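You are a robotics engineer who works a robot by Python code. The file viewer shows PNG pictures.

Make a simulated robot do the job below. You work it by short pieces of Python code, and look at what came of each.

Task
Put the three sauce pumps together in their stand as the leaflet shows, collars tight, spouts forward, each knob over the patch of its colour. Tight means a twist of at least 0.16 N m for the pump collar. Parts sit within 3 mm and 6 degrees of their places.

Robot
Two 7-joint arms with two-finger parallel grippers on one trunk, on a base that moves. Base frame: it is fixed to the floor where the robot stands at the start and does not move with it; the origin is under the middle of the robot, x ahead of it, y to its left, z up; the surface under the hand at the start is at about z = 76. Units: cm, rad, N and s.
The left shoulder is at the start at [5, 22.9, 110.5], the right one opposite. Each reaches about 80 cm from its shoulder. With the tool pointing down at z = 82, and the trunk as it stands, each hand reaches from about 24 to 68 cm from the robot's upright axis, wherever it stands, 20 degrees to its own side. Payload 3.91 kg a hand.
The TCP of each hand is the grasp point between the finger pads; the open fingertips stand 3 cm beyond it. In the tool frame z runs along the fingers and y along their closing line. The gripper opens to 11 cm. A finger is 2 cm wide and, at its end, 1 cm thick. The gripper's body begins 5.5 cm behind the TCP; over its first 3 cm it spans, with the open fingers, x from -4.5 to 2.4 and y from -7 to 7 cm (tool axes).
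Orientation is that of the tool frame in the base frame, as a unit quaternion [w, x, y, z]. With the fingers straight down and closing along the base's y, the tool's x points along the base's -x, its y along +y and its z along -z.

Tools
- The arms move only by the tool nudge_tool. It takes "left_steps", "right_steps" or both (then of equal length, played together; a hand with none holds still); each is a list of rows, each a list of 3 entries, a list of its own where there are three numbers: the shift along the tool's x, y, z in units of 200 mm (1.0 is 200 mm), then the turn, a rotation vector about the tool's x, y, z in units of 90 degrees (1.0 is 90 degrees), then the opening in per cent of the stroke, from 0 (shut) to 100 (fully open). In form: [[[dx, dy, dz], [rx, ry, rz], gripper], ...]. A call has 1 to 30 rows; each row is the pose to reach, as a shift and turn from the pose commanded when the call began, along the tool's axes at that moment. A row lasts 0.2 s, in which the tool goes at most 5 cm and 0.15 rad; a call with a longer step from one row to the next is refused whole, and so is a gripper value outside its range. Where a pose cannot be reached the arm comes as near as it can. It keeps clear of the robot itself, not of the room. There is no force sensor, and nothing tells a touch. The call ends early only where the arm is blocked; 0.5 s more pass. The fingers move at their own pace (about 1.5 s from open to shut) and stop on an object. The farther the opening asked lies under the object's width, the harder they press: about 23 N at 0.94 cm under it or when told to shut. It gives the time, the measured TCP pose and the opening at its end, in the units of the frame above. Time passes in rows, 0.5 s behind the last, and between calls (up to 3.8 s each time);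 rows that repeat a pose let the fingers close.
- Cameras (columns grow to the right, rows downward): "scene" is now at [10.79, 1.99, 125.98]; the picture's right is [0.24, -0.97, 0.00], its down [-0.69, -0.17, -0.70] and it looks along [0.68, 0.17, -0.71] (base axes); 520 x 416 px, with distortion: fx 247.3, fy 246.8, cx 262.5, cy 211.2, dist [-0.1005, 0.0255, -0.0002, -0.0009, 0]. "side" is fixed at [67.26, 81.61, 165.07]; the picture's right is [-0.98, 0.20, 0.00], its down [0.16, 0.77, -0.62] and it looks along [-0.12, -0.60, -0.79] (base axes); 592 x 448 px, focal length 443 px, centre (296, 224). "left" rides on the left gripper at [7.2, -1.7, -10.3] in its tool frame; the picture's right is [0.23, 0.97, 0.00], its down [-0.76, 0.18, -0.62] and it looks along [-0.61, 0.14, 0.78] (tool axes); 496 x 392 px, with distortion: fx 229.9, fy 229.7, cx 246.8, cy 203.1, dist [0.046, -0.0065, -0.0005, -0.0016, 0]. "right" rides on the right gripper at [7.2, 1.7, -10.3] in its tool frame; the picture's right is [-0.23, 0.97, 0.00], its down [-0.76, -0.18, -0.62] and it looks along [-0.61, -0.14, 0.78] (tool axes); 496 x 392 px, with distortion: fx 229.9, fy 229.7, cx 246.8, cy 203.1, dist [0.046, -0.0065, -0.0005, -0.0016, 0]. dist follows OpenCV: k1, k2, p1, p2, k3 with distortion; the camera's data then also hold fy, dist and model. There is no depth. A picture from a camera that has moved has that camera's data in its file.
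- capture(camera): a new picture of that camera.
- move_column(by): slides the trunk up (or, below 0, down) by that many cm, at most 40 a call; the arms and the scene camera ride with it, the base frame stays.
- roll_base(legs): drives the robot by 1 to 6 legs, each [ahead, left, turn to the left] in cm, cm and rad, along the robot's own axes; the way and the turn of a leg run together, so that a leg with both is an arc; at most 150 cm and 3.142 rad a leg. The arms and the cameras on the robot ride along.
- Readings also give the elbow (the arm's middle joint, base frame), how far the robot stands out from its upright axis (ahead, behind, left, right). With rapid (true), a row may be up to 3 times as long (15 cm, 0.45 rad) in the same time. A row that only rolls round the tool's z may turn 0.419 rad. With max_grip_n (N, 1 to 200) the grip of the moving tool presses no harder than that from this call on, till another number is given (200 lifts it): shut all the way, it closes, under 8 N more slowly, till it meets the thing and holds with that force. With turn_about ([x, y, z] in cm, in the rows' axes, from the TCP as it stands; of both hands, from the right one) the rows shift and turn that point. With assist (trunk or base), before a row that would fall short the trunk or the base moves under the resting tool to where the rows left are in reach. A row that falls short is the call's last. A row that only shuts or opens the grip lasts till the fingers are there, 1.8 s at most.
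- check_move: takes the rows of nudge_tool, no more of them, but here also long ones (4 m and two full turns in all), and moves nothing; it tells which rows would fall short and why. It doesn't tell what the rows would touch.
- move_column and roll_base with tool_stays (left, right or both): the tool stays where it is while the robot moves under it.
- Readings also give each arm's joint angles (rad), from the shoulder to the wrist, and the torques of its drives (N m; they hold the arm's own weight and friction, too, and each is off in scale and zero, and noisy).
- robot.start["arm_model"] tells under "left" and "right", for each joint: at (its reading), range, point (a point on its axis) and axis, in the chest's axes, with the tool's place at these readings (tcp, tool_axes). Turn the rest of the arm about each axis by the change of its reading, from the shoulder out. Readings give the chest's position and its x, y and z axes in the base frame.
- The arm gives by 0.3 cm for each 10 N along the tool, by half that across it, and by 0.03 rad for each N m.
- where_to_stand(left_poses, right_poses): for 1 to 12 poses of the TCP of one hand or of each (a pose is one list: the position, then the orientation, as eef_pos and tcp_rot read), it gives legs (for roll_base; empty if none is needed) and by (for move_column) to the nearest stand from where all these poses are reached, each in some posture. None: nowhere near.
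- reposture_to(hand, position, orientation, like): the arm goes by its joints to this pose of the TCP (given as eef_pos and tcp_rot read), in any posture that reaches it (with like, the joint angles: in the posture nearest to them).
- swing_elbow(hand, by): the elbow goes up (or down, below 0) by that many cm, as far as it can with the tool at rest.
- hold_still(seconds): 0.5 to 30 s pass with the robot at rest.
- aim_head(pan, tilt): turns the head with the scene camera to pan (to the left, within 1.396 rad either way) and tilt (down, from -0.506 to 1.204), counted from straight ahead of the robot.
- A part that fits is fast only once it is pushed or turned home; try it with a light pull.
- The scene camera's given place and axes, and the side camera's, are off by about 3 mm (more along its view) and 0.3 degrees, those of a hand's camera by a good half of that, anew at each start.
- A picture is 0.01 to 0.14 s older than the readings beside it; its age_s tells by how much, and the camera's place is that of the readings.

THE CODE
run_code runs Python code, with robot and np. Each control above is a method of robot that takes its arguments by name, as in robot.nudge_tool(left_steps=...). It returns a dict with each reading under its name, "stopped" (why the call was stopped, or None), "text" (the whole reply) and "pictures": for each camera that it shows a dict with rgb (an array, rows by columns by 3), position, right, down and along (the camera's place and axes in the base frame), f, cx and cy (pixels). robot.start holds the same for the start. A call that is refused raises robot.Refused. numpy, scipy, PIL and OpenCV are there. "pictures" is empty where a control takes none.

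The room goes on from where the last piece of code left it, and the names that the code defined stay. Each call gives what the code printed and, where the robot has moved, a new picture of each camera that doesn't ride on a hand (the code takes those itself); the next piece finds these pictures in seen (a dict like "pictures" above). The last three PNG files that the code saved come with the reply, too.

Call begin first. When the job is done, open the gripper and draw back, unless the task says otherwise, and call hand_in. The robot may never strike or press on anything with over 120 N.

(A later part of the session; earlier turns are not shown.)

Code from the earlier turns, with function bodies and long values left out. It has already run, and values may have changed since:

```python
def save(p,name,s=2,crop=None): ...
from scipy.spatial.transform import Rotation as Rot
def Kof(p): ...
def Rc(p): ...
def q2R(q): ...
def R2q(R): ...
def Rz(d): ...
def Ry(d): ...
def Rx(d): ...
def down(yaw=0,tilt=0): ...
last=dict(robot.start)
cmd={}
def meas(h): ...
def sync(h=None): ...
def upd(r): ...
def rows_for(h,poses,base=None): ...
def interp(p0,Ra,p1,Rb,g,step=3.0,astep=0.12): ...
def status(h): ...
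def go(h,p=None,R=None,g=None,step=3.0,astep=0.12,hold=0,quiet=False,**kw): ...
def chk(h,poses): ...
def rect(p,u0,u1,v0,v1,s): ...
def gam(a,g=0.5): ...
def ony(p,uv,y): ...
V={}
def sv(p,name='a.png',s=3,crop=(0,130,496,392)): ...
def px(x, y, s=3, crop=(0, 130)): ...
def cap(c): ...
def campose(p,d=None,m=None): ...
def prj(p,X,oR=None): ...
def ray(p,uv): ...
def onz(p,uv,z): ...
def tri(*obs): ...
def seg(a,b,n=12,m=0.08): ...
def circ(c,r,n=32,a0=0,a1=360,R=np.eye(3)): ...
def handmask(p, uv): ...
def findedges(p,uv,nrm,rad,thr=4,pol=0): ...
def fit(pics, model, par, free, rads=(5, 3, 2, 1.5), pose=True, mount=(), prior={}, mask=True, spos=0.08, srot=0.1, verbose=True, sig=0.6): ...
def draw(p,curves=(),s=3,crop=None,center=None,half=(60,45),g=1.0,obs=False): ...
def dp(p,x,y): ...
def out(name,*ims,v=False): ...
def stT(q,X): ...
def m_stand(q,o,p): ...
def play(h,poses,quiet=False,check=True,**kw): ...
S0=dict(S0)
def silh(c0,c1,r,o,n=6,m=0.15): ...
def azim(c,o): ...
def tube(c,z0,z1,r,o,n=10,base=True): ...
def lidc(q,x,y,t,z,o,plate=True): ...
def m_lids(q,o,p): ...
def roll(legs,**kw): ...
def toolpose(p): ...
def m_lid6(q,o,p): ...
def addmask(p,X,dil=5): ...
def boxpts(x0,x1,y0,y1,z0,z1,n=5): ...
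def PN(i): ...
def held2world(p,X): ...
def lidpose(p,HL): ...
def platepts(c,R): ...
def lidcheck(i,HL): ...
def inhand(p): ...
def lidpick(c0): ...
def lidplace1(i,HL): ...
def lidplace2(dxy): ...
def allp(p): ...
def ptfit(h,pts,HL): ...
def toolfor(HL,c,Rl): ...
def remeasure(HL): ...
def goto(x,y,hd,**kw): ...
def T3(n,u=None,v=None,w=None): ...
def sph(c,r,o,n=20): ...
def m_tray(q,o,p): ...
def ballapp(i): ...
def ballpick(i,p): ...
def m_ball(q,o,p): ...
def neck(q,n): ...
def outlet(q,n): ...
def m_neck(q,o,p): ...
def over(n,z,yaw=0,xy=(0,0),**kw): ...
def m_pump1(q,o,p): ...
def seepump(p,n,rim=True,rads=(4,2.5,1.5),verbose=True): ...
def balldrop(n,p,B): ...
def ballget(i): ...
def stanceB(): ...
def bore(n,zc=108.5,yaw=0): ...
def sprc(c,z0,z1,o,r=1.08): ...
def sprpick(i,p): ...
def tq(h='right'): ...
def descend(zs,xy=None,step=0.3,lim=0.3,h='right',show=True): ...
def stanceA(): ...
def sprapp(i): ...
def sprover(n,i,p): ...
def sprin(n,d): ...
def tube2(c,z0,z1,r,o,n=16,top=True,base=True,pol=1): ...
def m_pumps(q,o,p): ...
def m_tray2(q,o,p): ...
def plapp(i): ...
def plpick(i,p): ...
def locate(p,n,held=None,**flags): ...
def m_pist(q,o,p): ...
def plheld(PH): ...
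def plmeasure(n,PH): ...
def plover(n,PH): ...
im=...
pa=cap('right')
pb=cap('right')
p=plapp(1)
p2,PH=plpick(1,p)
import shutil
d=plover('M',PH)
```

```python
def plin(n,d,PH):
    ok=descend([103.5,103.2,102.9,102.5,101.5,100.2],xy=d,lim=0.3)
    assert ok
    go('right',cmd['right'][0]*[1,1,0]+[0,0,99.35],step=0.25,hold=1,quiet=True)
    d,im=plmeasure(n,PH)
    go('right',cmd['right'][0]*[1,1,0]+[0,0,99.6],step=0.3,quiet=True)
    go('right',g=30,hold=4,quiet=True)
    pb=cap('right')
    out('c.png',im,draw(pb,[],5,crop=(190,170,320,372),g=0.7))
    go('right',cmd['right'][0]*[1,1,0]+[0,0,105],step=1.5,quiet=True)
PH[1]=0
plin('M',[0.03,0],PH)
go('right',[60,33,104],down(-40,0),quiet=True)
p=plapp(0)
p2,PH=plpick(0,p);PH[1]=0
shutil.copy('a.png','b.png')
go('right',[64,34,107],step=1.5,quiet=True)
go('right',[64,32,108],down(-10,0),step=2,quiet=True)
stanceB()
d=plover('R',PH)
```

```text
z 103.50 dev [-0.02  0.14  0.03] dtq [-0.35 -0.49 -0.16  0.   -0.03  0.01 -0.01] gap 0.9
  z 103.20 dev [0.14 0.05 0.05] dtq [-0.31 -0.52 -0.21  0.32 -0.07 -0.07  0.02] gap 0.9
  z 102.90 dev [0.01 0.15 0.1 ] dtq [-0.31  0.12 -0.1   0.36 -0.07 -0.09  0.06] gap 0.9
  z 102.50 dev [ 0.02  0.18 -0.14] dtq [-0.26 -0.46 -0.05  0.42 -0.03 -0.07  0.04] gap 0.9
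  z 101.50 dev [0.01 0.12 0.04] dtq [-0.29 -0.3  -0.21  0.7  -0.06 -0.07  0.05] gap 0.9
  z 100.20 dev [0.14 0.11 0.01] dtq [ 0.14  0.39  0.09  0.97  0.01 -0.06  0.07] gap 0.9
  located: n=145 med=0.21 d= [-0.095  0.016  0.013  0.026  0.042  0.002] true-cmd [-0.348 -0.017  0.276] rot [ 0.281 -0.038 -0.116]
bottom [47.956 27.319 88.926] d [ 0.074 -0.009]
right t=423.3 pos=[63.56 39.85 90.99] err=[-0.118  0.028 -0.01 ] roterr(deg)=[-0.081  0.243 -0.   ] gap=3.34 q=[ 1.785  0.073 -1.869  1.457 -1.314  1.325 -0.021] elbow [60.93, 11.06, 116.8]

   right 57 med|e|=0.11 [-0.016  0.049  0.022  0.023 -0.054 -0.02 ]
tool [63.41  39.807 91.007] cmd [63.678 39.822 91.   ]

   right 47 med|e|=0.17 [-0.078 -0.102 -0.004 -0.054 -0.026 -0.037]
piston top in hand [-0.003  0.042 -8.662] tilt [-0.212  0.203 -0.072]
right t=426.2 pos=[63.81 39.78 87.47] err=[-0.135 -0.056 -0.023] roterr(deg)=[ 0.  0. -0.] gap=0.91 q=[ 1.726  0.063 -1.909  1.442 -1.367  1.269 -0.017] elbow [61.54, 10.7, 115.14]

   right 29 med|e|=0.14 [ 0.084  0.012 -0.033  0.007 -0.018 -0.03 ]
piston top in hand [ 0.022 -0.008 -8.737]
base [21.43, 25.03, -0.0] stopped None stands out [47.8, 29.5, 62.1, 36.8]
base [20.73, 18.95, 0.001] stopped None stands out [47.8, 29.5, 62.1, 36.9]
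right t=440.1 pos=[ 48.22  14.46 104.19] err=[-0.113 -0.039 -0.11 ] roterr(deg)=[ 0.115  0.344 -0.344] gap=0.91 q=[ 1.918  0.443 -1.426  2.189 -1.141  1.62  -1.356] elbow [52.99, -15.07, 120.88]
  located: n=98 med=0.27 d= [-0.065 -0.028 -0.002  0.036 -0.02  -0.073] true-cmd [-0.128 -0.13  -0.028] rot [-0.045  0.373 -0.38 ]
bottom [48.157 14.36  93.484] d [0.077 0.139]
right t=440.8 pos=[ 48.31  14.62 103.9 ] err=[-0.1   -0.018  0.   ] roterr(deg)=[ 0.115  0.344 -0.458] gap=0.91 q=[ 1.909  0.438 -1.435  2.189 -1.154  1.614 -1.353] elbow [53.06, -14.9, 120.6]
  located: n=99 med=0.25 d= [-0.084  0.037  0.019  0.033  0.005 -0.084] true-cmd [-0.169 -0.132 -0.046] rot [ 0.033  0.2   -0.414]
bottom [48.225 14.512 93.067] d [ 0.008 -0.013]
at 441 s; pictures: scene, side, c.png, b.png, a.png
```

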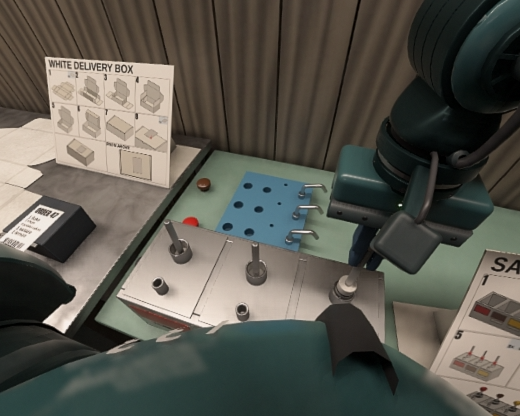

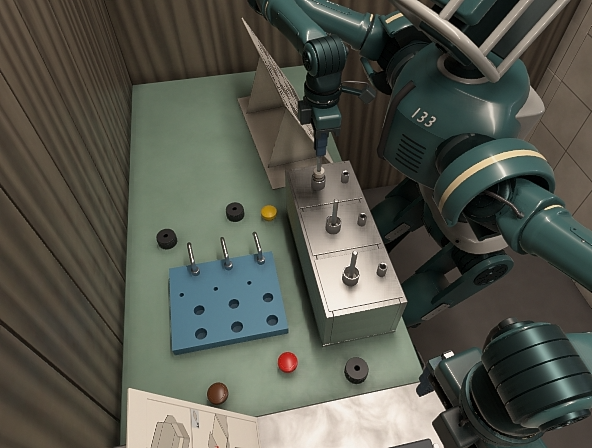

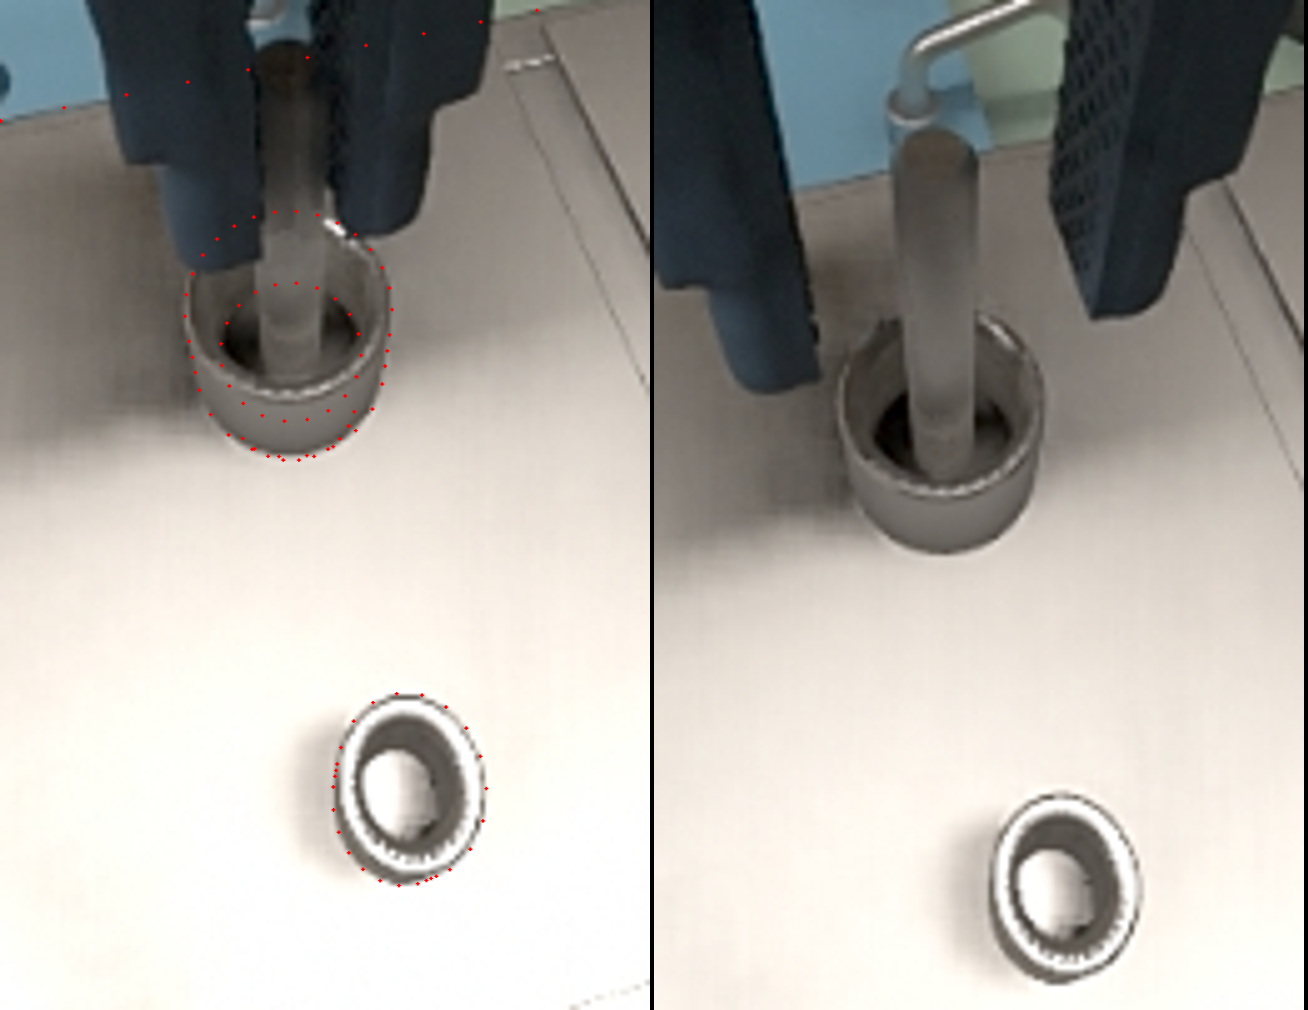

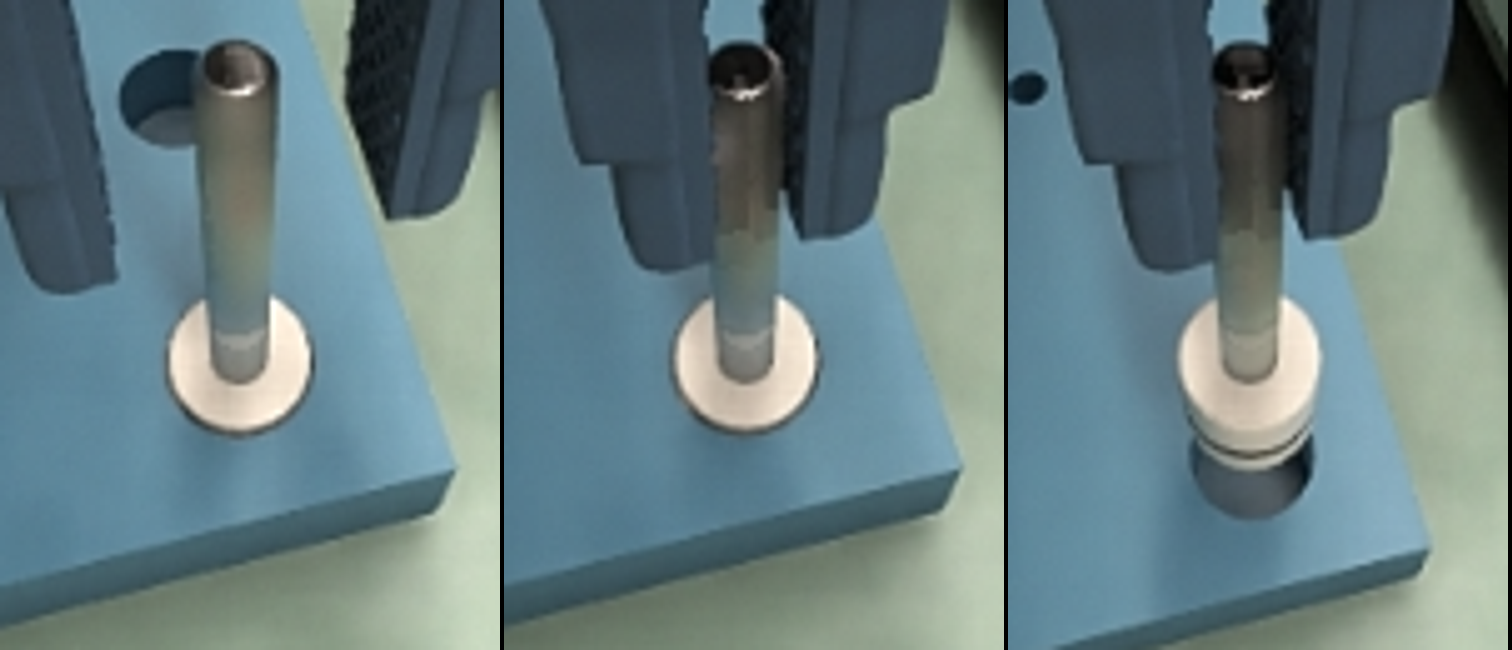

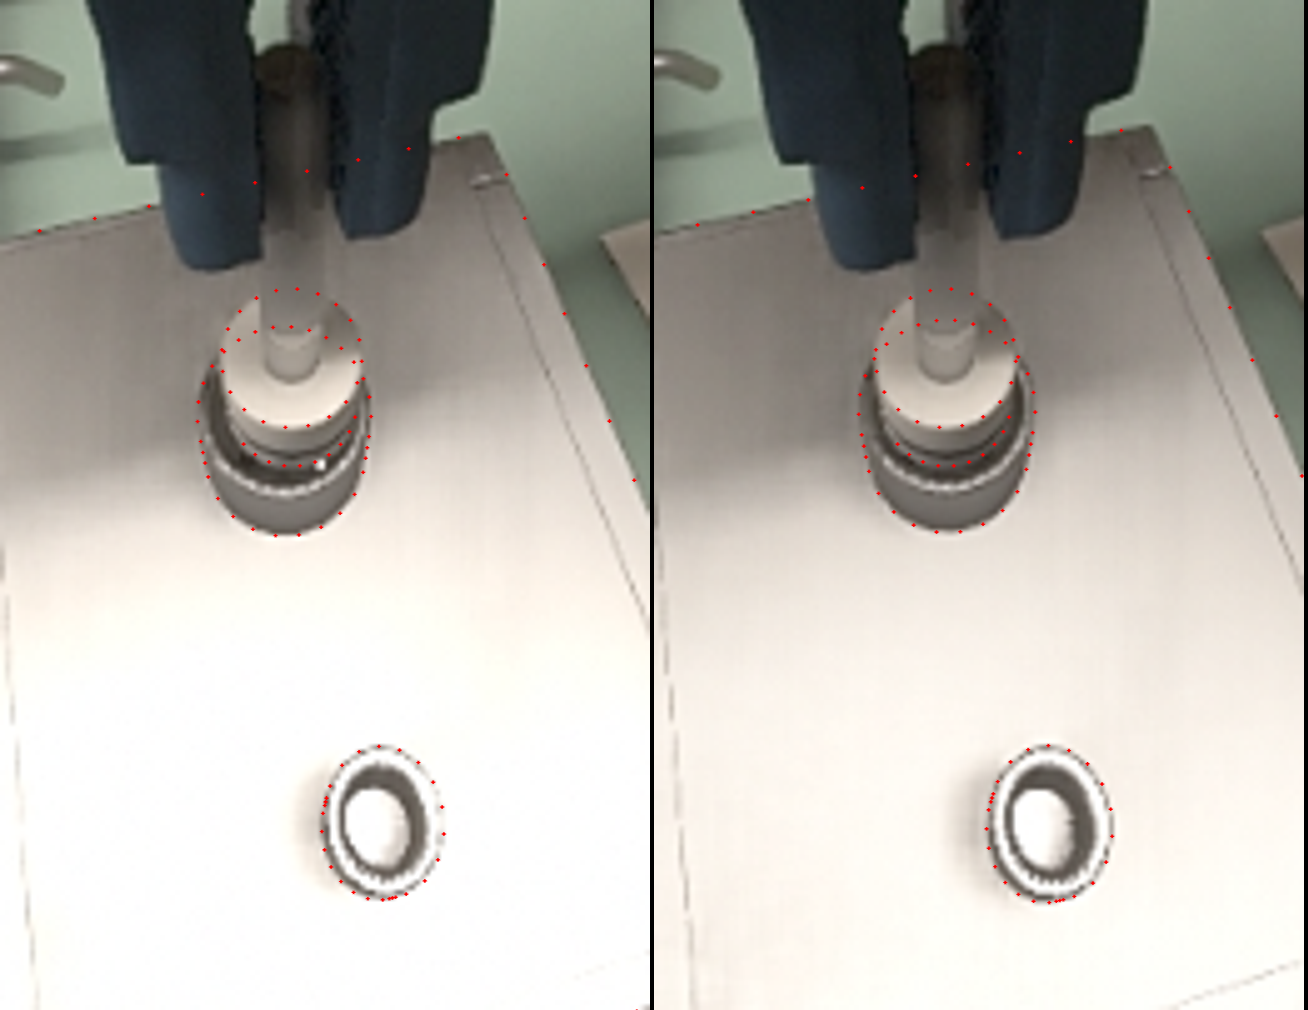

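```python
plin('R',[0.02,-0.01],PH)
go('right',[60,12,106],down(0,0),g=100,quiet=True)
go('right',[68,9,92],down(0,0));V['k1']=cap('right')
go('right',[68,9,88],down(-90,0));V['k2']=cap('right')
go('right',[78,10,88],down(0,0));V['k3']=cap('right')
out('a.png',draw(V['k1'],[],3),draw(V['k2'],[],3),v=True);out('b.png',draw(V['k3'],[],3))
```

```text
z 103.50 dev [ 0.08 -0.04 -0.16] dtq [-0.58  0.17 -0.13  0.28 -0.08 -0.05  0.03] gap 0.91
  z 103.20 dev [ 0.13  0.02 -0.09] dtq [-0.55  0.38 -0.04 -0.22 -0.05  0.03  0.  ] gap 0.91
  z 102.90 dev [ 0.11 -0.03 -0.05] dtq [-0.59 -0.2  -0.12  0.34 -0.07 -0.05  0.04] gap 0.91
  z 102.50 dev [ 0.1   0.08 -0.11] dtq [-0.61  0.33 -0.12  0.31 -0.08 -0.06  0.04] gap 0.91
  z 101.50 dev [ 0.15 -0.01  0.03] dtq [-0.71 -0.46 -0.3   0.49 -0.12 -0.07  0.05] gap 0.91
  z 100.20 dev [ 0.21  0.08 -0.07] dtq [-0.55 -0.24 -0.05  0.65 -0.09 -0.05  0.04] gap 0.91
  located: n=85 med=0.20 d= [ 0.095  0.023 -0.087 -0.018  0.015 -0.016] true-cmd [-0.199 -0.106  0.312] rot [-0.097  0.197 -0.387]
bottom [48.215 14.504 88.875] d [ 0.018 -0.005]
right t=453.8 pos=[67.95  8.84 91.9 ] err=[-0.05 -0.16 -0.1 ] roterr(deg)=[ 0.229 -0.    -0.   ] gap=11.02 q=[ 1.635  0.527 -1.649  1.667 -1.518  1.517 -2.004] elbow [53.55, -17.64, 112.21]
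right t=457.0 pos=[67.92  9.09 87.84] err=[-0.08  0.09 -0.16] roterr(deg)=[0.081 0.243 0.162] gap=11.02 q=[ 1.571  0.515 -1.698  1.653 -1.578  1.447 -0.433] elbow [53.77, -17.05, 110.65]
right t=460.2 pos=[77.86  9.96 88.  ] err=[-0.14 -0.04  0.  ] roterr(deg)=[0.115 0.458 0.115] gap=11.02 q=[ 1.538  0.284 -1.655  1.096 -1.55   1.478 -2.332] elbow [56.11, -10.55, 109.78]
at 460 s; pictures: scene, side, c.png, a.png, b.png
```

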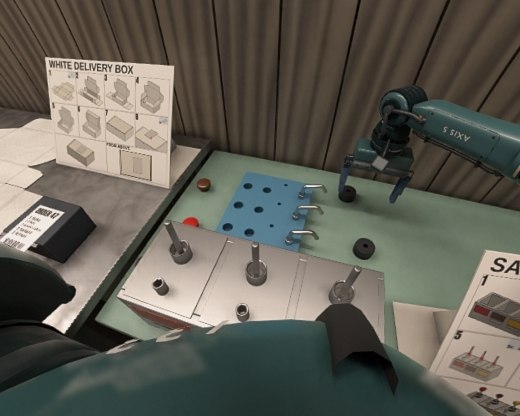

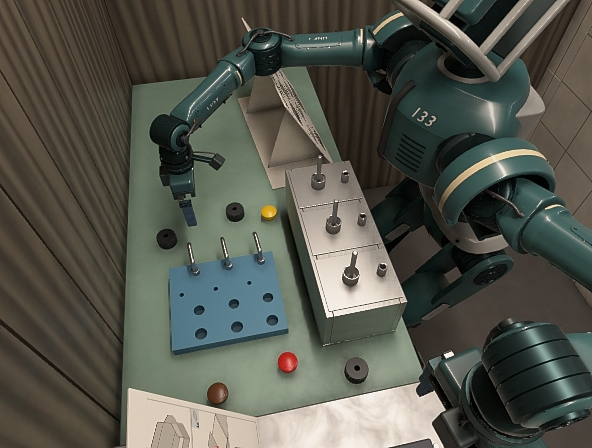

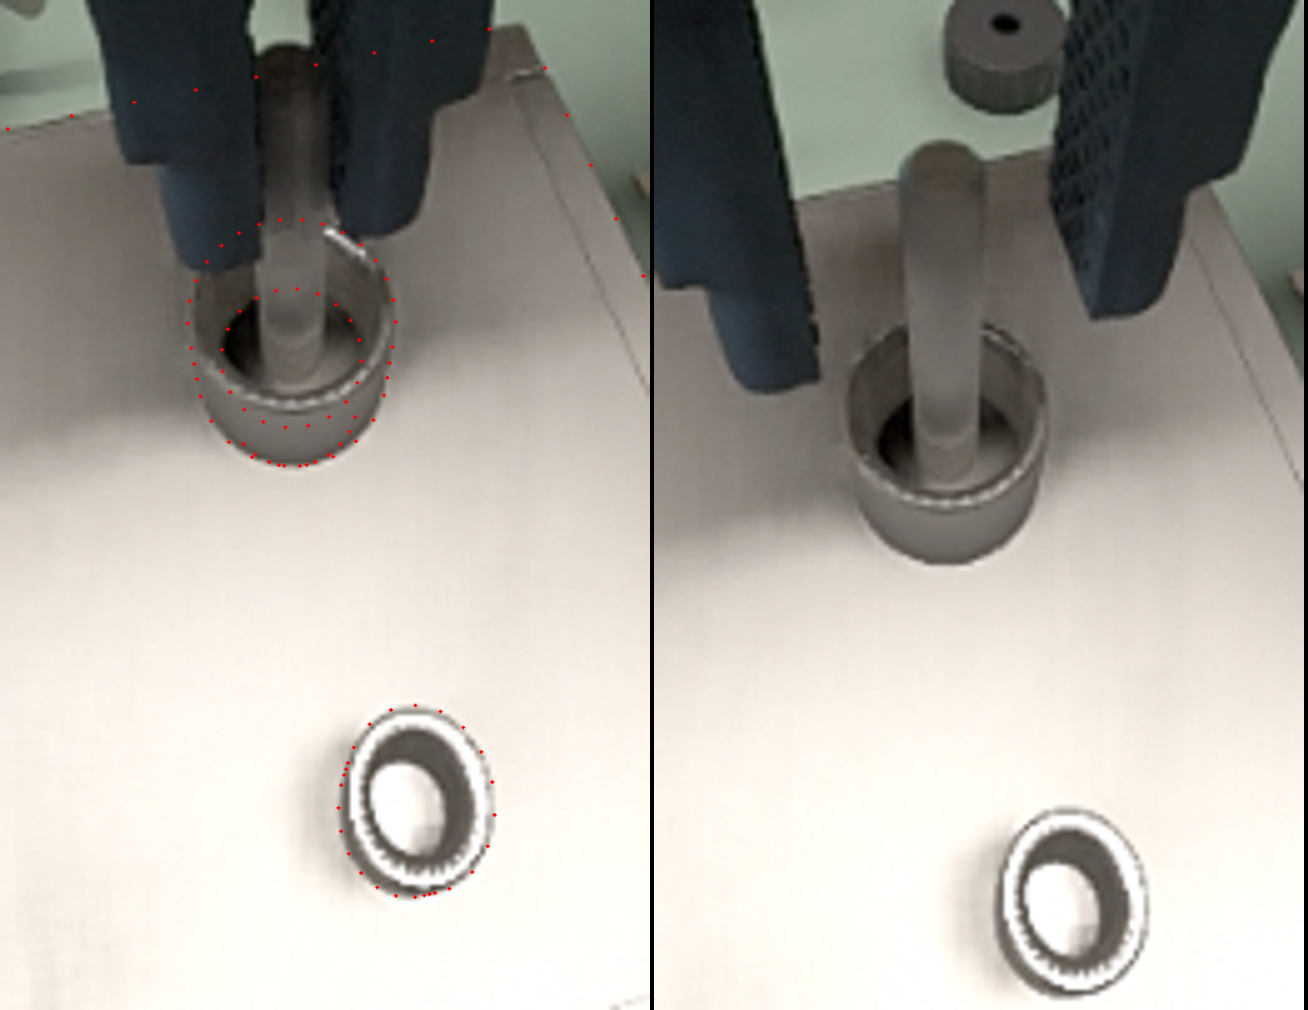

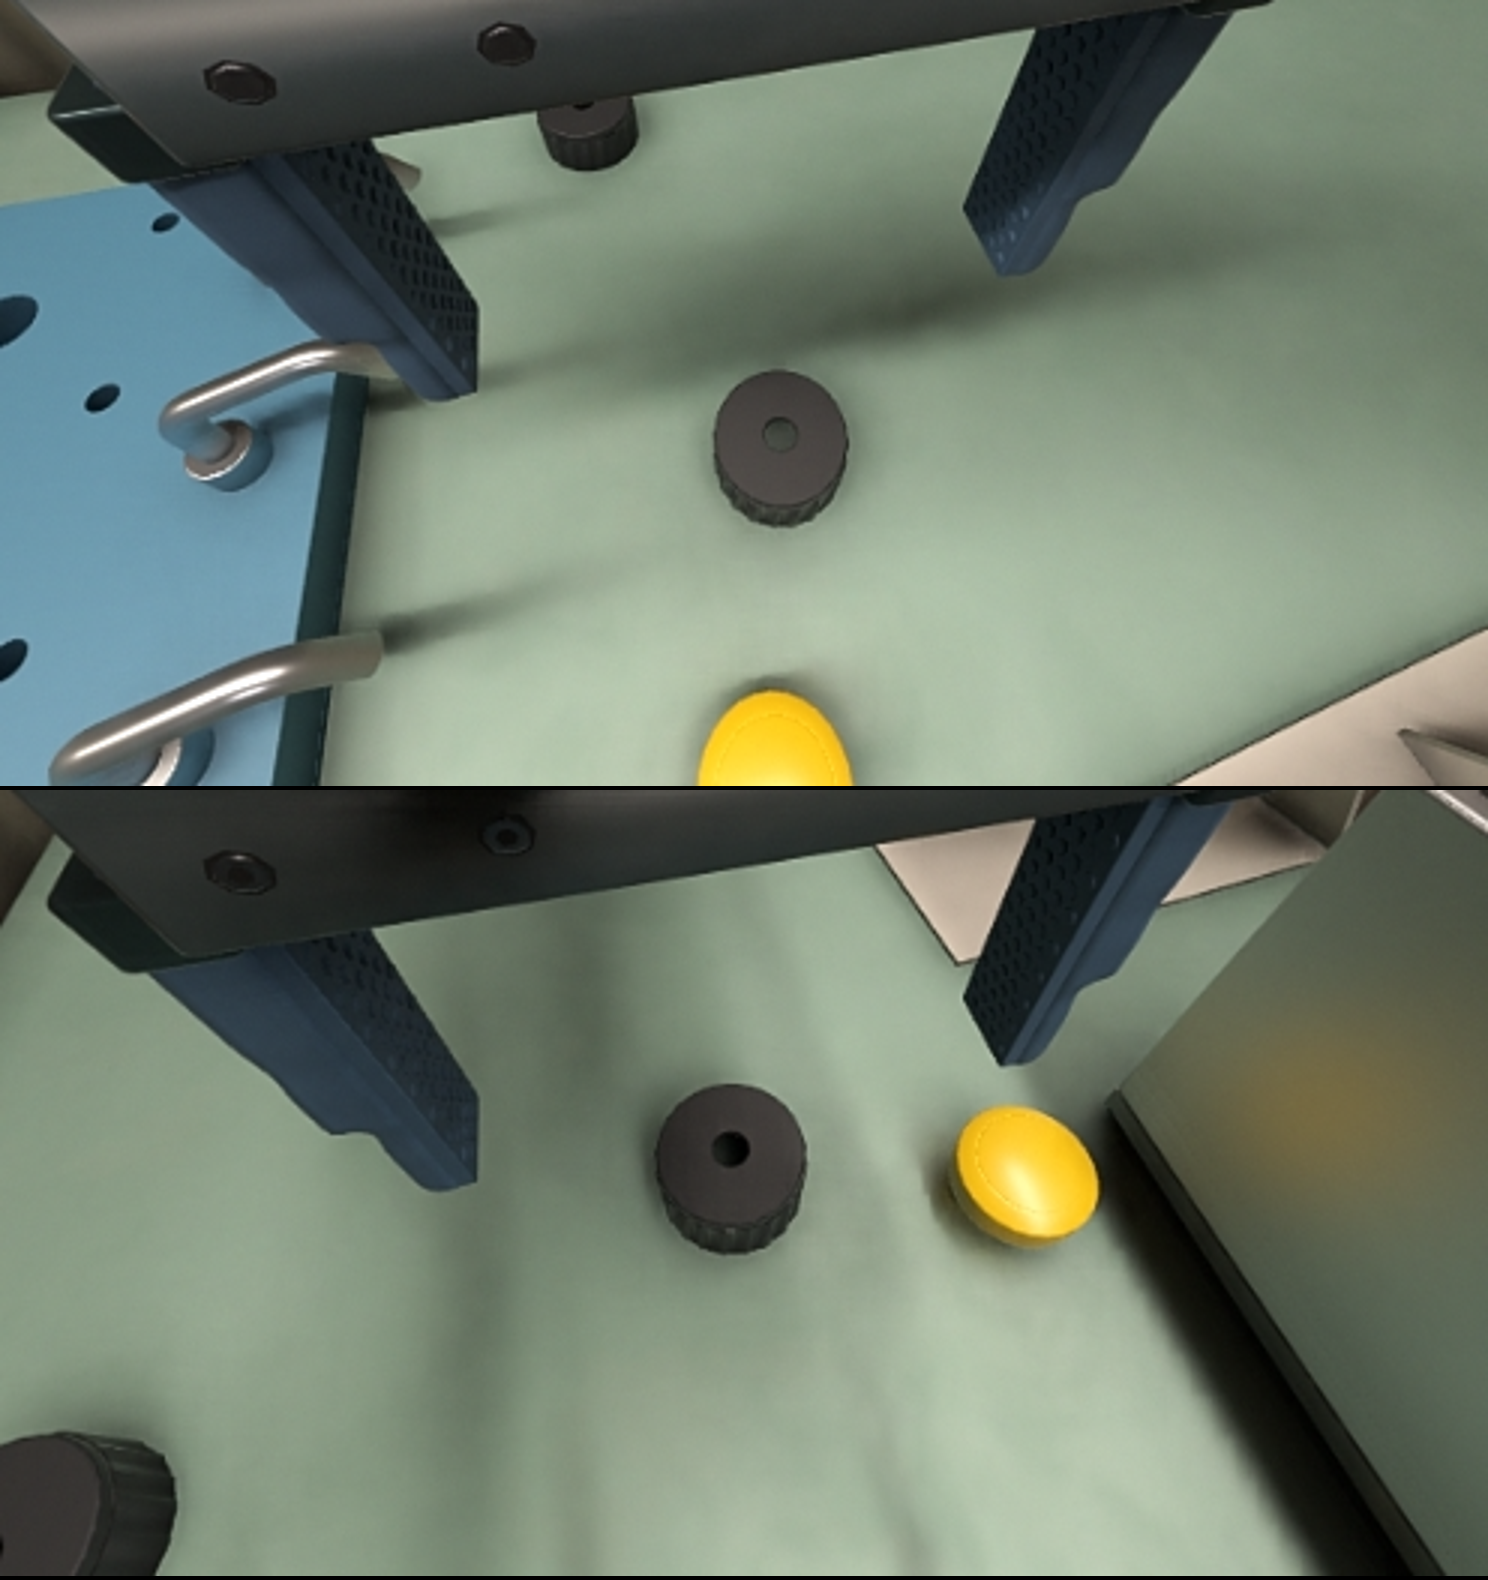

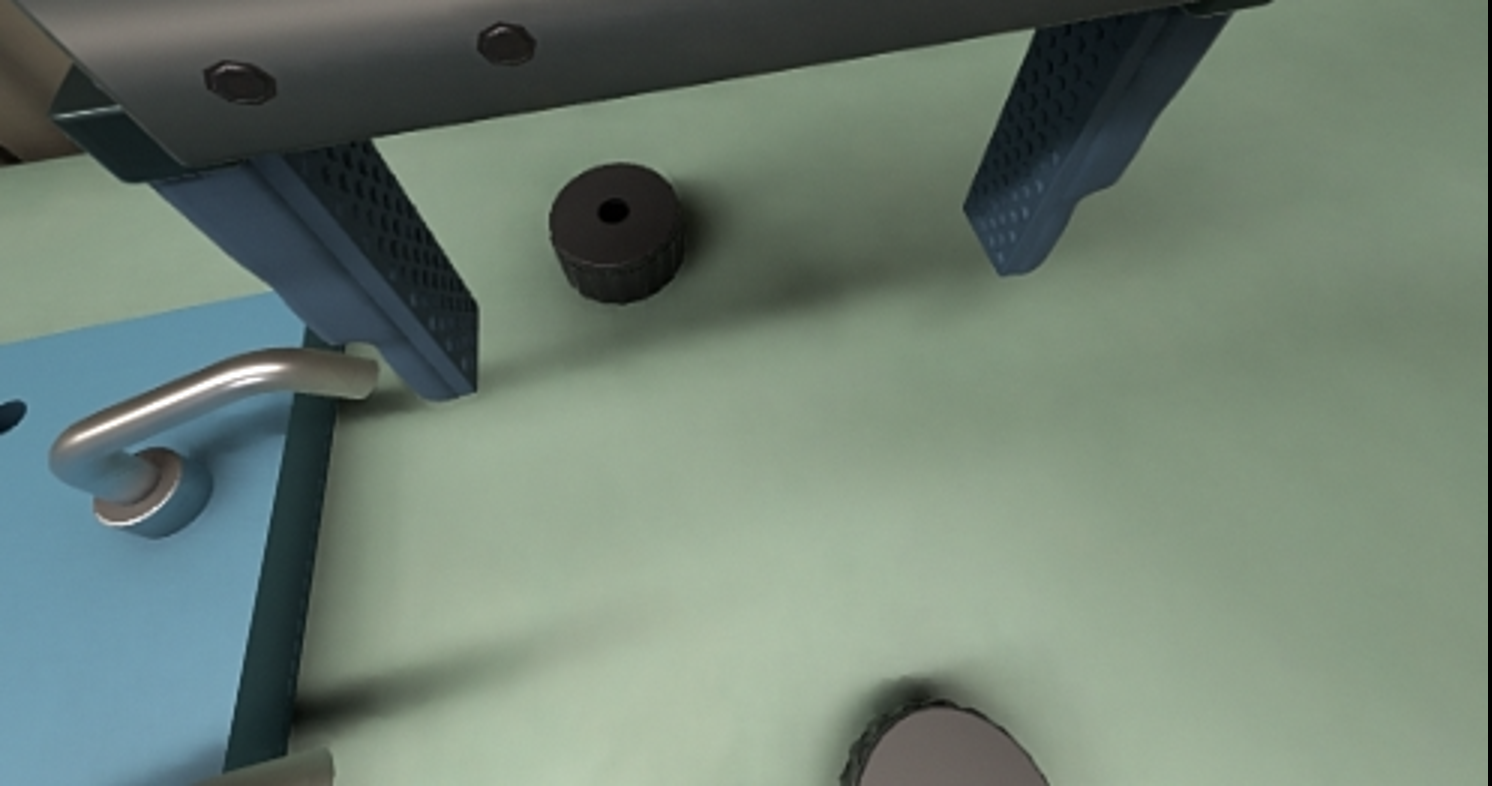

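```python
r=robot.swing_elbow(hand='right',by=10);upd(r);print(last['right_elbow'],r['stopped'],status('right'))
s=cap('side')
out('a.png',draw(S0,[],5,crop=(225,10,345,200)),draw(s,[],5,crop=(225,10,345,200)))
KC=dict(z0=76.0,h=2.45,r=2.2,rh=0.55,x2=67.86,y2=7.41,x3=85.36,y3=12.57)
def colc(c,z0,z1,r,rh,o,hole=True):
    cs=tube2(c,z0,z1,r,o,20)
    if hole: cs.append(circ([c[0],c[1],z1],rh,14))
    return cs
def m_col(q,o,p): return sum([colc([q['x%d'%i],q['y%d'%i]],q['z0'],q['z0']+q['h'],q['r'],q['rh'],o) for i in p.get('cols',(2,3))],[])
pics=[V[k] for k in('k1','k2','k3','t1','t2','t3')]
KC=fit(pics,m_col,KC,list(KC),rads=(4,2.5,1.5),prior={'z0':(76,0.1)})
out('b.png',*[draw(p,m_col(KC,campose(p)[0],p),7,center=[KC['x%d'%i],KC['y%d'%i],77.3],half=(40,40)) for p,i in zip(pics[:3],(2,2,3))])
```

```text
[55.48, -5.01, 119.85] None right t=461.8 pos=[77.89  9.96 88.04] err=[-0.11 -0.04  0.04] roterr(deg)=[ 0.115  0.229 -0.115] gap=11.02 q=[ 1.922  0.091 -2.449  1.1   -0.78   1.084 -2.503]
z0=75.985(0.069) h=2.446(0.040) r=2.287(0.011) rh=0.549(0.013) x2=67.921(0.037) y2=7.556(0.050) x3=85.306(0.062) y3=12.732(0.045)
   right 62 med|e|=0.16 [ 0.026 -0.031 -0.041 -0.019  0.005  0.008]
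   right 65 med|e|=0.25 [-0.031 -0.016  0.065 -0.011 -0.001  0.027]
   right 62 med|e|=0.23 [-0.066 -0.002 -0.001  0.002  0.007 -0.037]
   right 94 med|e|=0.12 [ 0.028  0.082 -0.018  0.06  -0.025  0.036]
   right 53 med|e|=0.20 [ 0.039  0.009 -0.002 -0.002 -0.02   0.023]
   right 36 med|e|=0.10 [ 0.004 -0.041  0.007 -0.025 -0.016 -0.007]
at 462 s; pictures: scene, side, a.png, b.png
```

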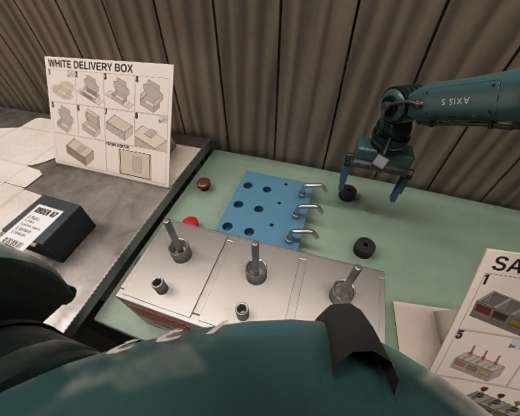

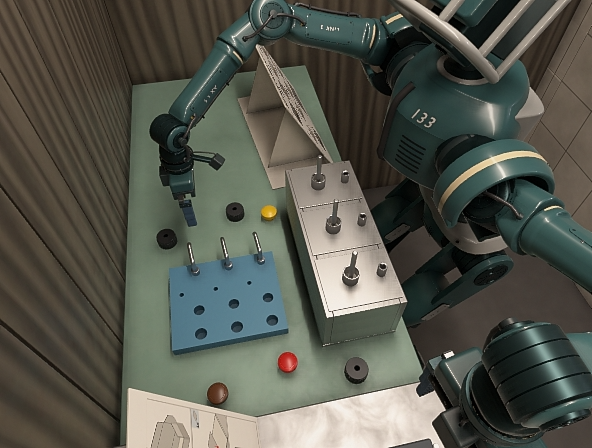

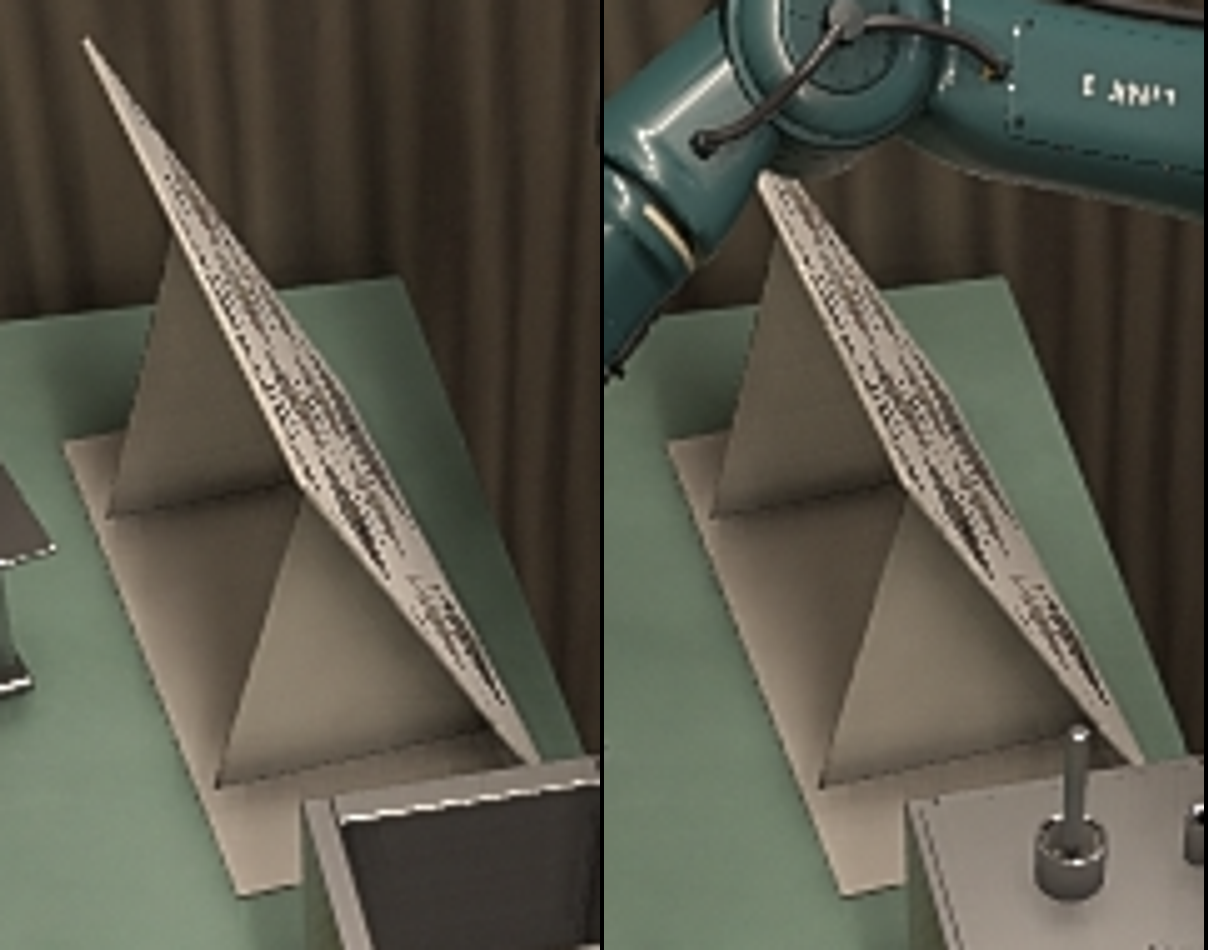

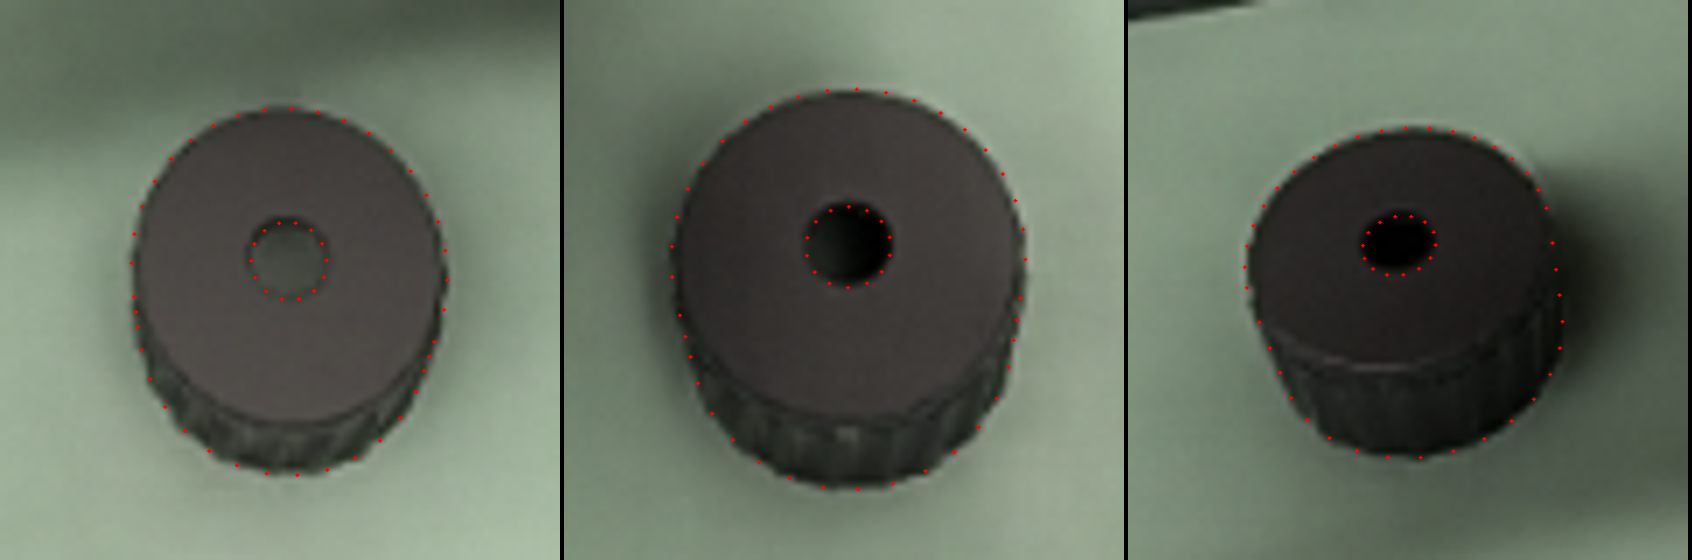

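```python
KC.update(h=2.55,rh=0.58,r=2.27)
def elbow_ok(zmin=114):
    e=last['right_elbow']
    if e[1]<8 and e[2]<zmin:
        r=robot.swing_elbow(hand='right',by=float(zmin+3-e[2]));upd(r);print('swung',e,'->',last['right_elbow'])
def colapp(i,yaw=0):
    c=[KC['x%d'%i],KC['y%d'%i]]
    go('right',[*c,88],down(yaw,0),g=62,step=2);elbow_ok(116)
    go('right',[*c,84],step=1.5,hold=1);elbow_ok(114)
    p=cap('right');p['cols']=(i,)
    q=fit([p],m_col,KC,['x%d'%i,'y%d'%i,'z0'],rads=(3,2,1.5),pose=False,prior={'z0':(76,0.06)})
    d=np.array([q['x%d'%i],q['y%d'%i],q['z0']+4.1])-toolpose(p)[0];print('to go',d)
    out('a.png',draw(p,m_col(q,campose(p)[0],p),3));return d
d=colapp(2)
```

```text
right t=463.5 pos=[67.87  7.49 87.82] err=[-0.051 -0.066 -0.18 ] roterr(deg)=[ 0.    -0.    -0.115] gap=6.83 q=[ 1.953  0.421 -2.224  1.679 -1.232  1.072 -2.084] elbow [53.02, -14.94, 120.54]
right t=464.5 pos=[67.73  7.53 83.8 ] err=[-0.191 -0.026 -0.2  ] roterr(deg)=[-0.     0.229 -0.115] gap=6.83 q=[ 1.841  0.424 -2.201  1.655 -1.33   1.051 -2.053] elbow [53.77, -14.88, 117.33]
x2=67.908(0.022) y2=7.523(0.013) z0=75.972(0.044)
   right 48 med|e|=0.29 [0. 0. 0. 0. 0. 0.]
to go [ 0.246  0.202 -3.804]
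at 465 s; pictures: scene, side, a.png
```

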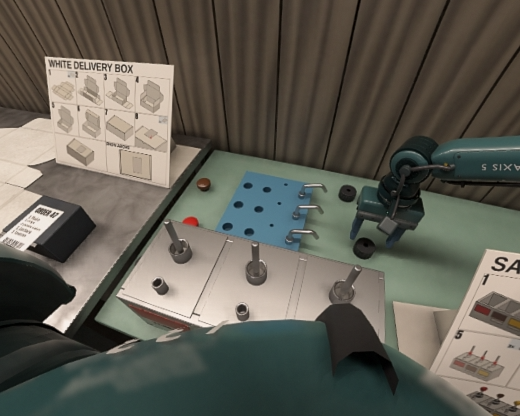

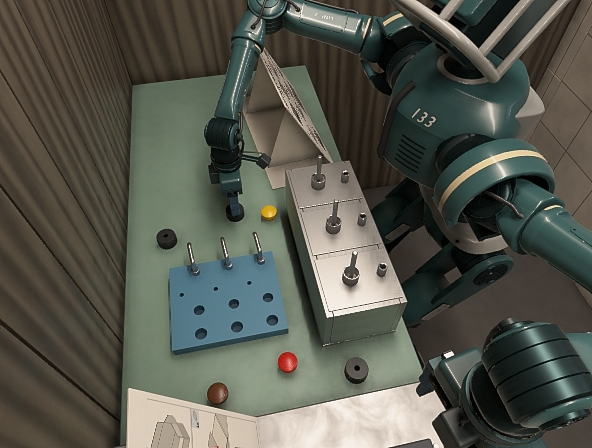

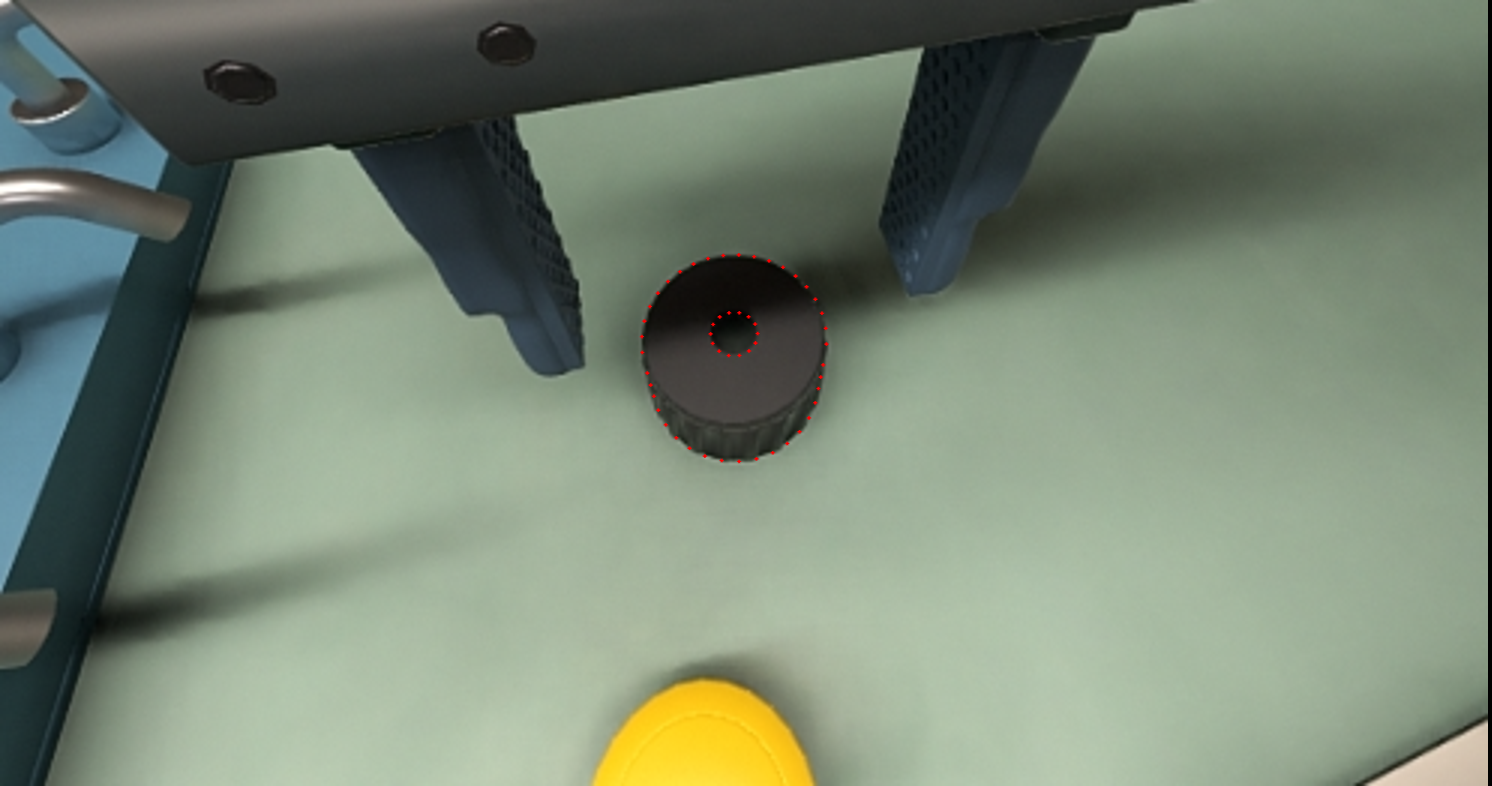

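```python
def m_colh(q,o,p):
    R=Rot.from_rotvec(np.radians([q['rx'],q['ry'],0])).as_matrix();t=np.array([q['x'],q['y'],q['z']]);ol=R.T@(o-t)
    az=azim([0,0],ol)
    cs=[(circ([0,0,-0.1],2.27,14,az+130,az+230),1),(circ([0,0,-2.5],2.27,18,az-58,az+58),1),(circ([0,0,0],0.58,14),0)]
    return [(c@R.T+t,pol) for c,pol in cs]
def colheld(CH=None,show=True):
    p=cap('right');h=inhand(p)
    CH=fit([h],m_colh,CH or dict(x=0,y=0,z=-1.55,rx=0,ry=0),['x','y','z','ry'],rads=(3,2,1.5),pose=False,mask=False,prior={'z':(-1.55,0.08),'ry':(0,1.0)})
    return CH,draw(h,m_colh(CH,campose(h)[0],h),6,crop=(185,165,310,285),g=0.6)
def colpick(d):
    go('right',cmd['right'][0]+[d[0],d[1],d[2]+1.5],step=0.8,quiet=True);elbow_ok(113.5)
    go('right',cmd['right'][0]-[0,0,1.5],step=0.5,hold=1)
    CH0,im0=colheld()
    go('right',g=0,max_grip_n=25,quiet=True);go('right',hold=2)
    CH1,im1=colheld()
    go('right',cmd['right'][0]+[0,0,8],step=1,hold=1)
    CH,im2=colheld()
    out('a.png',im0,im2);return CH
CH=colpick(d)
```

```text
right t=466.4 pos=[68.25  7.68 80.12] err=[ 0.083 -0.078 -0.076] roterr(deg)=[-0.     0.229 -0.115] gap=6.83 q=[ 1.758  0.391 -2.22   1.599 -1.379  0.997 -2.047] elbow [54.91, -13.87, 115.0]
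x=-0.030(0.027) y=-0.007(0.014) z=-1.462(0.036) ry=1.075(0.575)
   right 43 med|e|=0.20 [0. 0. 0. 0. 0. 0.]
right t=468.3 pos=[68.26  7.69 80.13] err=[ 0.093 -0.068 -0.066] roterr(deg)=[-0.     0.115 -0.115] gap=4.51 q=[ 1.758  0.391 -2.22   1.599 -1.379  0.997 -2.047] elbow [54.91, -13.87, 115.0]
x=-0.043(0.026) y=0.029(0.014) z=-1.468(0.037) ry=1.016(0.563)
   right 41 med|e|=0.16 [0. 0. 0. 0. 0. 0.]
right t=470.3 pos=[68.16  7.66 88.17] err=[-0.007 -0.098 -0.026] roterr(deg)=[-0.     0.115 -0.115] gap=4.51 q=[ 1.911  0.44  -2.154  1.665 -1.272  1.129 -2.073] elbow [53.26, -15.48, 119.67]
x=-0.037(0.030) y=0.023(0.015) z=-1.468(0.036) ry=1.134(0.697)
   right 40 med|e|=0.15 [0. 0. 0. 0. 0. 0.]
at 470 s; pictures: scene, side, a.png
```

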